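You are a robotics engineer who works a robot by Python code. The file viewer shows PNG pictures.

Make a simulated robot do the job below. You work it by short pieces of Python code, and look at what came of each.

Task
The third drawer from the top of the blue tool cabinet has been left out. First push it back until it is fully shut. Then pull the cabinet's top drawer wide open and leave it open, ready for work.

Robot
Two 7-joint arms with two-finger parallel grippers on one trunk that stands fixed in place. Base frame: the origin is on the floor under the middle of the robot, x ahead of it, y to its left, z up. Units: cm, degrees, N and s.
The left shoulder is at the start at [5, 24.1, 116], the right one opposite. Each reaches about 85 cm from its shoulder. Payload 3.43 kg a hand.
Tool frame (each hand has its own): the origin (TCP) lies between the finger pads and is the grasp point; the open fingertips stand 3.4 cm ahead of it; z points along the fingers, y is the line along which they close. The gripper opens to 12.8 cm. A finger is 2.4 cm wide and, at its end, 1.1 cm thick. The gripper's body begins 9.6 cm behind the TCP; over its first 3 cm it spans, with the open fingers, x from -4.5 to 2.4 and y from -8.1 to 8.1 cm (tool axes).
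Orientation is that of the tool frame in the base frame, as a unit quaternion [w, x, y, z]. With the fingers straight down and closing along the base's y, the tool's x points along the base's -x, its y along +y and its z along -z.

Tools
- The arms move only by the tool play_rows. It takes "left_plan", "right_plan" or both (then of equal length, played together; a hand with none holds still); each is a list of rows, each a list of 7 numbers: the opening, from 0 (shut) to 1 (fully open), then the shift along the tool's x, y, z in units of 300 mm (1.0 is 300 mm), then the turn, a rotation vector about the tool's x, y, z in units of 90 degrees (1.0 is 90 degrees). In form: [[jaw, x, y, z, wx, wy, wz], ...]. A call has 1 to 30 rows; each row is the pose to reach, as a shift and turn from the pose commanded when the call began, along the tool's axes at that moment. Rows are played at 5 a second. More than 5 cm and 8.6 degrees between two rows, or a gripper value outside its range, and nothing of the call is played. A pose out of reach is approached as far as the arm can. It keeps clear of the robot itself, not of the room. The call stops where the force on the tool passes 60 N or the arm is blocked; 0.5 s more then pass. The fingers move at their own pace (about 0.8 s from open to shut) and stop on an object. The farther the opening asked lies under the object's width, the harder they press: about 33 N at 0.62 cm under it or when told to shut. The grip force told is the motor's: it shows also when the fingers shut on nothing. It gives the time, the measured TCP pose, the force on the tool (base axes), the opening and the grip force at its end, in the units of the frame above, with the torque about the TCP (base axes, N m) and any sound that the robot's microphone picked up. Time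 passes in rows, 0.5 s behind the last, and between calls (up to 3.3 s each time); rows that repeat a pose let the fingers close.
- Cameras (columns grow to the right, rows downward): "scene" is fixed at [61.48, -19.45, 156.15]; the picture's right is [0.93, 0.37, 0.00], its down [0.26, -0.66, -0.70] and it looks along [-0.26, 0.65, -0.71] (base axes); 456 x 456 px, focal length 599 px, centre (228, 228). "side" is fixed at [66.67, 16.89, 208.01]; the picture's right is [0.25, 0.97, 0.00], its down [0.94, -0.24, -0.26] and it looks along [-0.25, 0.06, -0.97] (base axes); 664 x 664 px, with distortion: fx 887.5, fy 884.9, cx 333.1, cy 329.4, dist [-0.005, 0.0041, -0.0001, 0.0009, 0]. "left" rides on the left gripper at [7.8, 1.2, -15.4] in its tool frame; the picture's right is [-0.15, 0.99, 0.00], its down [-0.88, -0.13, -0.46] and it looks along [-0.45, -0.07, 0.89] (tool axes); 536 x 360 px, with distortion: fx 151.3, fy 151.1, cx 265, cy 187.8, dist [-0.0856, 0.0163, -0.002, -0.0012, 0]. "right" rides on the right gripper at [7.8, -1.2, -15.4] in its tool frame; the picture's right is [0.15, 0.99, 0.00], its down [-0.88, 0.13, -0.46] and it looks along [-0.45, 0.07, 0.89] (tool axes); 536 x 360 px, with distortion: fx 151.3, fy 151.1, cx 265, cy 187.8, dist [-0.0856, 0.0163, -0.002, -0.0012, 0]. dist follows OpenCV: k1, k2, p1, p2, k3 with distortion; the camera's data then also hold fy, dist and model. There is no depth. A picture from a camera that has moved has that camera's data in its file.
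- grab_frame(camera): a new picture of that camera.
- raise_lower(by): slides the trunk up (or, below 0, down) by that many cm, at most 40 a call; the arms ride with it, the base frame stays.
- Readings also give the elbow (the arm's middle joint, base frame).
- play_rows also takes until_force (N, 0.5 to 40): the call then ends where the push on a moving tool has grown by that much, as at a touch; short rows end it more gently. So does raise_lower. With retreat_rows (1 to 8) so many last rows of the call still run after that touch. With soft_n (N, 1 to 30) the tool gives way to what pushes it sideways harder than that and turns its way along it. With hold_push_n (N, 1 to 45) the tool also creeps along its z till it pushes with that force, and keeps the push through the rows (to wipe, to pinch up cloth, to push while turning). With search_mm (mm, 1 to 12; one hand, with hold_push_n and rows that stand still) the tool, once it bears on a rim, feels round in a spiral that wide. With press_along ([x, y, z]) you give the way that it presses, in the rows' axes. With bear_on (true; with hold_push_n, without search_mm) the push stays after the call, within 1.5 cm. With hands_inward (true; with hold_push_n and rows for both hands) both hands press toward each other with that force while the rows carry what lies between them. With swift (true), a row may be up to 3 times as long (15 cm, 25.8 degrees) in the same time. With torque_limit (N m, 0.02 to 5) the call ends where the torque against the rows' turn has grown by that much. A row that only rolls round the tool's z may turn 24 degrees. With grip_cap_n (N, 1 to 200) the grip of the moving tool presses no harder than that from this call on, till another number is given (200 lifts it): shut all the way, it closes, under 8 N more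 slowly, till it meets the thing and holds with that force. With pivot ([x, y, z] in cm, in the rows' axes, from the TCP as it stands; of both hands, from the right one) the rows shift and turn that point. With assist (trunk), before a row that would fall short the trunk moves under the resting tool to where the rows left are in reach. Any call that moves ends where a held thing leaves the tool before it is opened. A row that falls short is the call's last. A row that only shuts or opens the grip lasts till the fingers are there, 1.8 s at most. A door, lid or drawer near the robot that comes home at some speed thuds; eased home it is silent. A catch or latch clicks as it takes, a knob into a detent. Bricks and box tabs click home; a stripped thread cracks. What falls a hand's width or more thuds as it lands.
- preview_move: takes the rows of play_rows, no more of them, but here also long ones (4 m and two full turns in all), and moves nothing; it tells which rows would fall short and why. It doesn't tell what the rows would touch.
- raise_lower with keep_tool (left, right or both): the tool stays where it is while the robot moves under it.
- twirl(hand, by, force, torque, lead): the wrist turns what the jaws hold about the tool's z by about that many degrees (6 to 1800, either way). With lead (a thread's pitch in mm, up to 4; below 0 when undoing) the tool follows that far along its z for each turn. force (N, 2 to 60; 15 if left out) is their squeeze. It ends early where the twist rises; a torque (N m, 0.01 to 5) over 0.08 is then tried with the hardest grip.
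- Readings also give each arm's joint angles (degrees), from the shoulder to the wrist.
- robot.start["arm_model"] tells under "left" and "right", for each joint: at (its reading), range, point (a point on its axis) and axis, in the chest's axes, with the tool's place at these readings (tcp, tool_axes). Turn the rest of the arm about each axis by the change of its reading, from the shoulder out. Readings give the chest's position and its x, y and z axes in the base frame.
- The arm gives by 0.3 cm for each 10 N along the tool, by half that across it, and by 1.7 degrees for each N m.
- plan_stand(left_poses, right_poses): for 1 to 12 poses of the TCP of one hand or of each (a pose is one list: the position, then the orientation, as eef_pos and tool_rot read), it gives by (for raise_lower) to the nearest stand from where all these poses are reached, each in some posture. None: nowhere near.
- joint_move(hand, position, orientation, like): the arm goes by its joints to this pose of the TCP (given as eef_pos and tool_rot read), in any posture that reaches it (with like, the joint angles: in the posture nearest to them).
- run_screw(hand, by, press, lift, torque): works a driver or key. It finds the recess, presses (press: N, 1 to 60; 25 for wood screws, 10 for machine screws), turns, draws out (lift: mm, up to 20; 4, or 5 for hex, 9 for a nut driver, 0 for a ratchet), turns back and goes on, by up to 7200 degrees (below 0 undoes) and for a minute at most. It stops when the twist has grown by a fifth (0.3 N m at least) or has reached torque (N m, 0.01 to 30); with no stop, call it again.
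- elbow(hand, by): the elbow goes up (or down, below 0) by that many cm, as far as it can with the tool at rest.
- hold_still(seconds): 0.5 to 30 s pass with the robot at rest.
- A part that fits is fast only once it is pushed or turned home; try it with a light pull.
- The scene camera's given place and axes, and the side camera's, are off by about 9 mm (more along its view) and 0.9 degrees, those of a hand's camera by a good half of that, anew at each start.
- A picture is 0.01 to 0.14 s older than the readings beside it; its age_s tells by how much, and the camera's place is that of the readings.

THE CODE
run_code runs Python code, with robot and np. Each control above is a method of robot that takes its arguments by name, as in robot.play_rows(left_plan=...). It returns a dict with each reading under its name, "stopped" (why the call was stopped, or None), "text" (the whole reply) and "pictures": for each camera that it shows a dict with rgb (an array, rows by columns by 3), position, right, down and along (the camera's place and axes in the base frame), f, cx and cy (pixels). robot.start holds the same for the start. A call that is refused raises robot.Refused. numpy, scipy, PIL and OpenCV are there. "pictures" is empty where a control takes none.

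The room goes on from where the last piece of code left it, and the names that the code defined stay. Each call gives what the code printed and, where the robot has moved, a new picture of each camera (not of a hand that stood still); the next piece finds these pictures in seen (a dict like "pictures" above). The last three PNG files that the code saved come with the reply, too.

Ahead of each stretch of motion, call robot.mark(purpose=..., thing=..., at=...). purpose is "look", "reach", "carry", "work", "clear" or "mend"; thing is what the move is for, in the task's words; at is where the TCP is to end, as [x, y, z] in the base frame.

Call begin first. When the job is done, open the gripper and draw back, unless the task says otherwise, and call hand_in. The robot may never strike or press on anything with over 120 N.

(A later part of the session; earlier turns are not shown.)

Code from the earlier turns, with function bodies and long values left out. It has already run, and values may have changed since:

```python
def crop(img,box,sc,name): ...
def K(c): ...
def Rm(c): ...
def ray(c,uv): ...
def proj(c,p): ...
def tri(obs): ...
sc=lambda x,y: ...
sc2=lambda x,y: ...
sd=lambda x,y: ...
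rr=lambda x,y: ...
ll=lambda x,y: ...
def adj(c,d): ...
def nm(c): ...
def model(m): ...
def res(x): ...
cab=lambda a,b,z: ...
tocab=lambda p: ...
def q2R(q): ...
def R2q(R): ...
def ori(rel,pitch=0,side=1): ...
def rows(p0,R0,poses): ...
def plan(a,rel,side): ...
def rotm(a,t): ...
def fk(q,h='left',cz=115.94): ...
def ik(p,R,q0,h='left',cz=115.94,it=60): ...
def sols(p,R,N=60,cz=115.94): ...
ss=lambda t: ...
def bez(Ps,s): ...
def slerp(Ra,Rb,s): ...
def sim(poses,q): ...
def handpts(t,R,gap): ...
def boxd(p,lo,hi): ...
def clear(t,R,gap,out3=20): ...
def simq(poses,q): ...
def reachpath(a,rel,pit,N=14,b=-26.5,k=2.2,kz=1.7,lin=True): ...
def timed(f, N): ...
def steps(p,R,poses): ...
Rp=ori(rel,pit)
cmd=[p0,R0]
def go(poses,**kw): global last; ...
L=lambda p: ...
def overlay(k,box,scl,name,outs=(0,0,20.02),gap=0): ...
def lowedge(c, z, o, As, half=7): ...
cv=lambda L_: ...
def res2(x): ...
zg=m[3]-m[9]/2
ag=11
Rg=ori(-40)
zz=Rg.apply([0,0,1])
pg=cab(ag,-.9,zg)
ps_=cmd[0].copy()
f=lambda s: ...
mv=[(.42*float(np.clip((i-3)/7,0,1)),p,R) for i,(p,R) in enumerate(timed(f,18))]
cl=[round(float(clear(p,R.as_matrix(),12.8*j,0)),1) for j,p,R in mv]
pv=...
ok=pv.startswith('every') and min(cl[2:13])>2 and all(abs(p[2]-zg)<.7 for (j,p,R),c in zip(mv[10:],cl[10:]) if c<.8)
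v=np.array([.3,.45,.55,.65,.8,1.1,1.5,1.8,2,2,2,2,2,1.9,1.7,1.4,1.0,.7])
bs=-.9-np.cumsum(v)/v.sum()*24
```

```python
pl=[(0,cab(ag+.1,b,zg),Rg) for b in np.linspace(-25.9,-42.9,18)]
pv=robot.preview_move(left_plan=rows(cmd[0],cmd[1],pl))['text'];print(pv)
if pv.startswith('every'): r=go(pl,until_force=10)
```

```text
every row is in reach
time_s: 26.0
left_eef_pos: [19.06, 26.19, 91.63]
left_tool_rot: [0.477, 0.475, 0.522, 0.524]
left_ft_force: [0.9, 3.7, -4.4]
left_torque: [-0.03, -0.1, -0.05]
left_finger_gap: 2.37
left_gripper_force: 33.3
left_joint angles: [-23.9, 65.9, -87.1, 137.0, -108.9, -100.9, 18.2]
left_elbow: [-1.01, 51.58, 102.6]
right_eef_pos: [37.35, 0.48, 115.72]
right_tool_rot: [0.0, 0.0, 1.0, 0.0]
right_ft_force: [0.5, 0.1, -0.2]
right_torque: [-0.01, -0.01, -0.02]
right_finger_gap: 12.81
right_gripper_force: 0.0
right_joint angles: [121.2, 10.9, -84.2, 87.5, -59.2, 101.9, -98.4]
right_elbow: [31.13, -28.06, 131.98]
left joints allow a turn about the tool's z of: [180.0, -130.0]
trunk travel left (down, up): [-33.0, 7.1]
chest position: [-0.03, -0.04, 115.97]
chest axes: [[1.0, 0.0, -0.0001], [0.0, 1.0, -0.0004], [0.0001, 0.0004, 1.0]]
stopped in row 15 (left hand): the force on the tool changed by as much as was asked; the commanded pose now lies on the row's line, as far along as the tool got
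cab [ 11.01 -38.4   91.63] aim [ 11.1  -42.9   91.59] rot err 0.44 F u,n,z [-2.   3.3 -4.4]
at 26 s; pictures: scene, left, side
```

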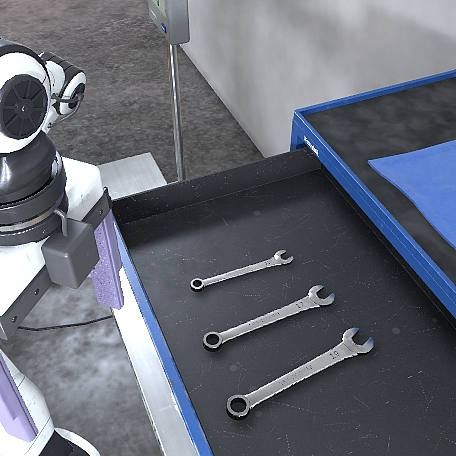

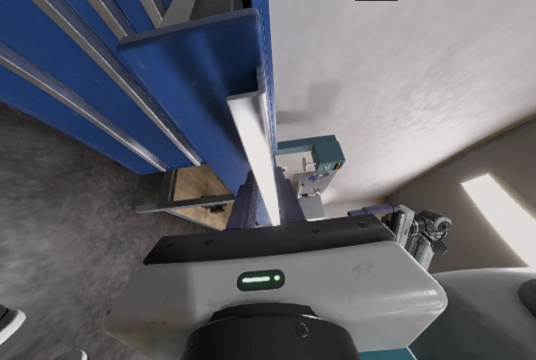

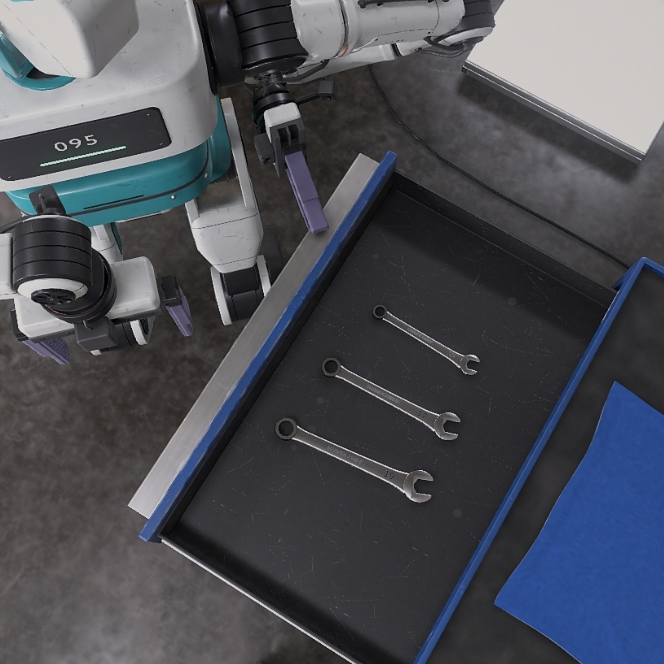

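```python
pc=cmd[0].copy();dv=-11*zz+np.array([0,3.0,0])
pl=[(.45,pc,Rg)]+[(.45+.25*s,pc+dv*ss(s),Rg) for s in np.linspace(0,1,8)[1:]]
print(L(pl[-1][1]),L(tocab(pl[-1][1])),'nearest to pull plane',[round(float(-37.4-handpts(p,R.as_matrix(),12.8*j)[:,1].max()),1) for j,p,R in pl])
pv=robot.preview_move(left_plan=rows(cmd[0],cmd[1],pl))['text'];print(pv)
if pv.startswith('every'):
    robot.mark(purpose='clear',thing="the cabinet's top drawer",at=L(pl[-1][1]))
    r=go(pl)
```

```text
[8.1, 28.2, 91.6] [1.8, -44.7, 91.6] nearest to pull plane [-2.4, -2.0, -1.1, 0.1, 1.5, 2.7, 3.6, 3.9]
every row is in reach
time_s: 28.4
left_eef_pos: [7.9, 28.19, 91.78]
left_tool_rot: [0.48, 0.482, 0.52, 0.517]
left_ft_force: [0.2, -0.5, 0.5]
left_torque: [-0.01, 0.0, -0.02]
left_finger_gap: 8.93
left_gripper_force: 0.1
left_joint angles: [-43.0, 65.1, -87.5, 125.2, -124.8, -112.1, 24.9]
left_elbow: [-5.34, 51.6, 104.96]
right_eef_pos: [37.33, 0.45, 115.74]
right_tool_rot: [0.0, 0.0, 1.0, 0.0]
right_ft_force: [-0.9, -0.1, -0.8]
right_torque: [-0.01, -0.03, -0.01]
right_finger_gap: 12.81
right_gripper_force: 0.0
right_joint angles: [121.3, 10.9, -84.1, 87.4, -59.2, 102.0, -98.5]
right_elbow: [31.13, -28.06, 131.98]
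left joints allow a turn about the tool's z of: [180.0, -150.0]
trunk travel left (down, up): [-33.0, 7.1]
chest position: [-0.03, -0.04, 115.77]
chest axes: [[1.0, 0.0, 0.0001], [0.0, 1.0, 0.0], [-0.0001, 0.0, 1.0]]
cab [  1.7  -44.88  91.78] aim [  1.82 -44.71  91.63] rot err 0.77 F u,n,z [ 0.5 -0.2  0.5]
at 28 s; pictures: scene, left, side
```

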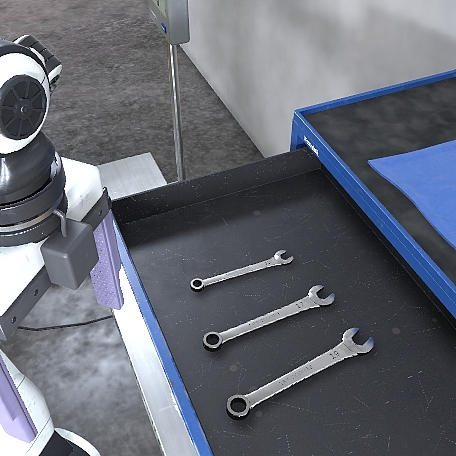

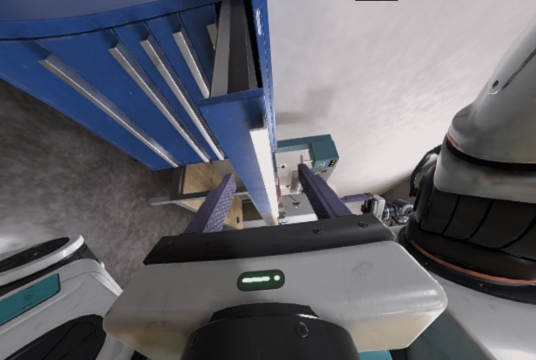

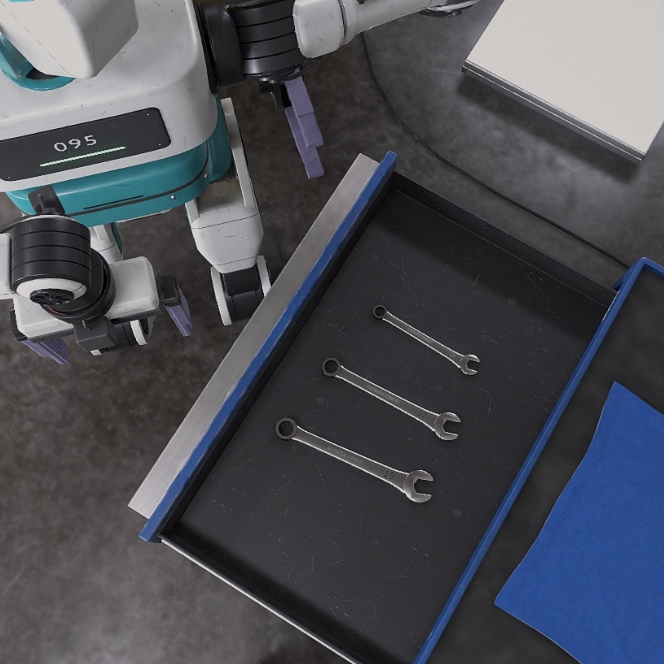

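```python
overlay('left',(60,0,300,200),5,'a.png',(37.4,0,0),8.9)
overlay('side',(260,120,460,320),5,'b.png',(37.4,0,0),8.9)
```

```text
at 28 s; pictures: a.png, b.png
```

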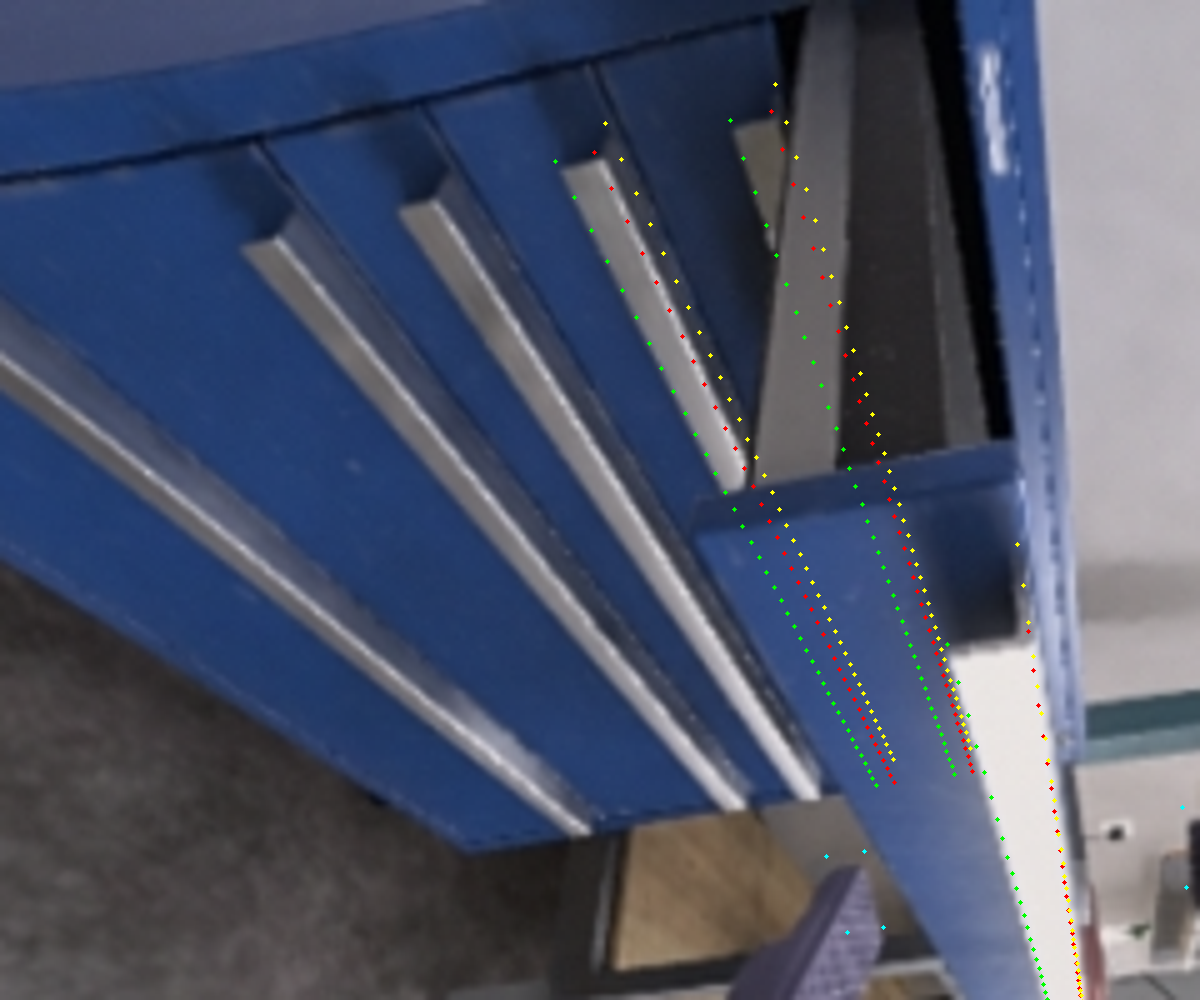

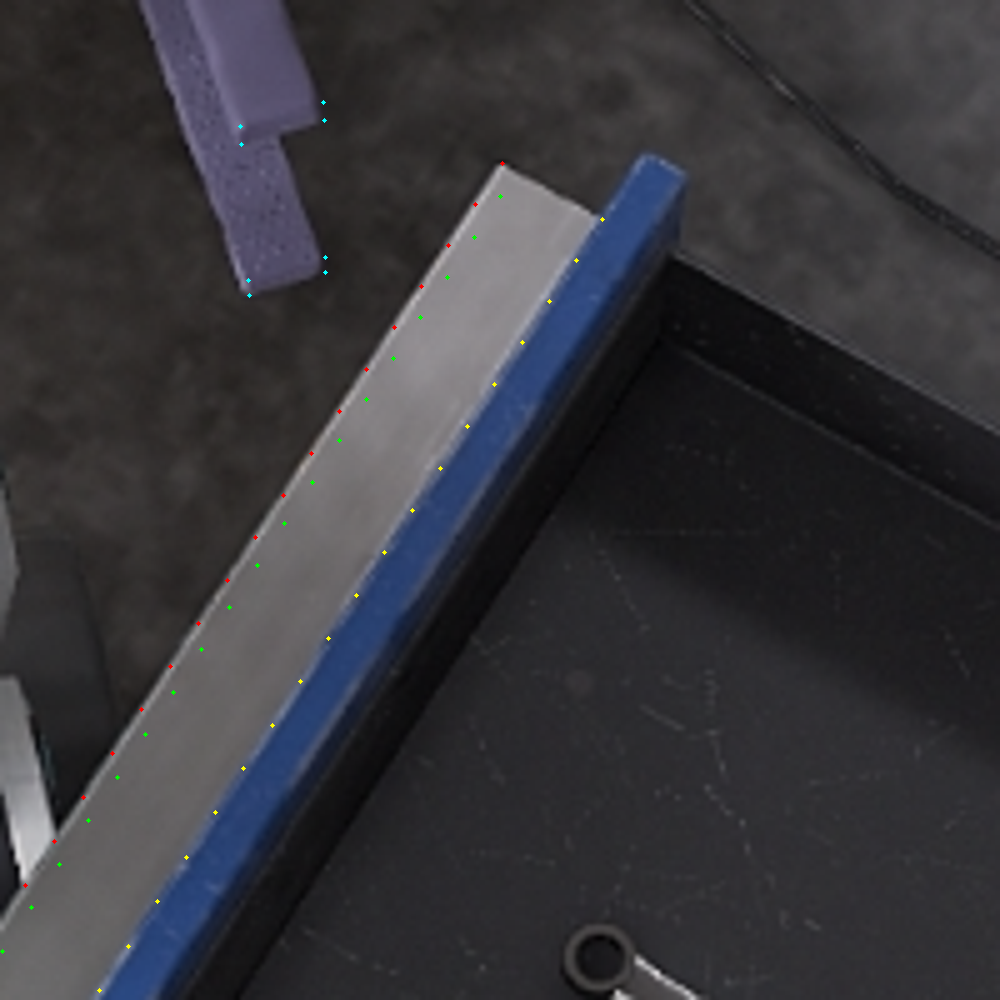

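Request:
hand_in()

```text
Handed in.
```

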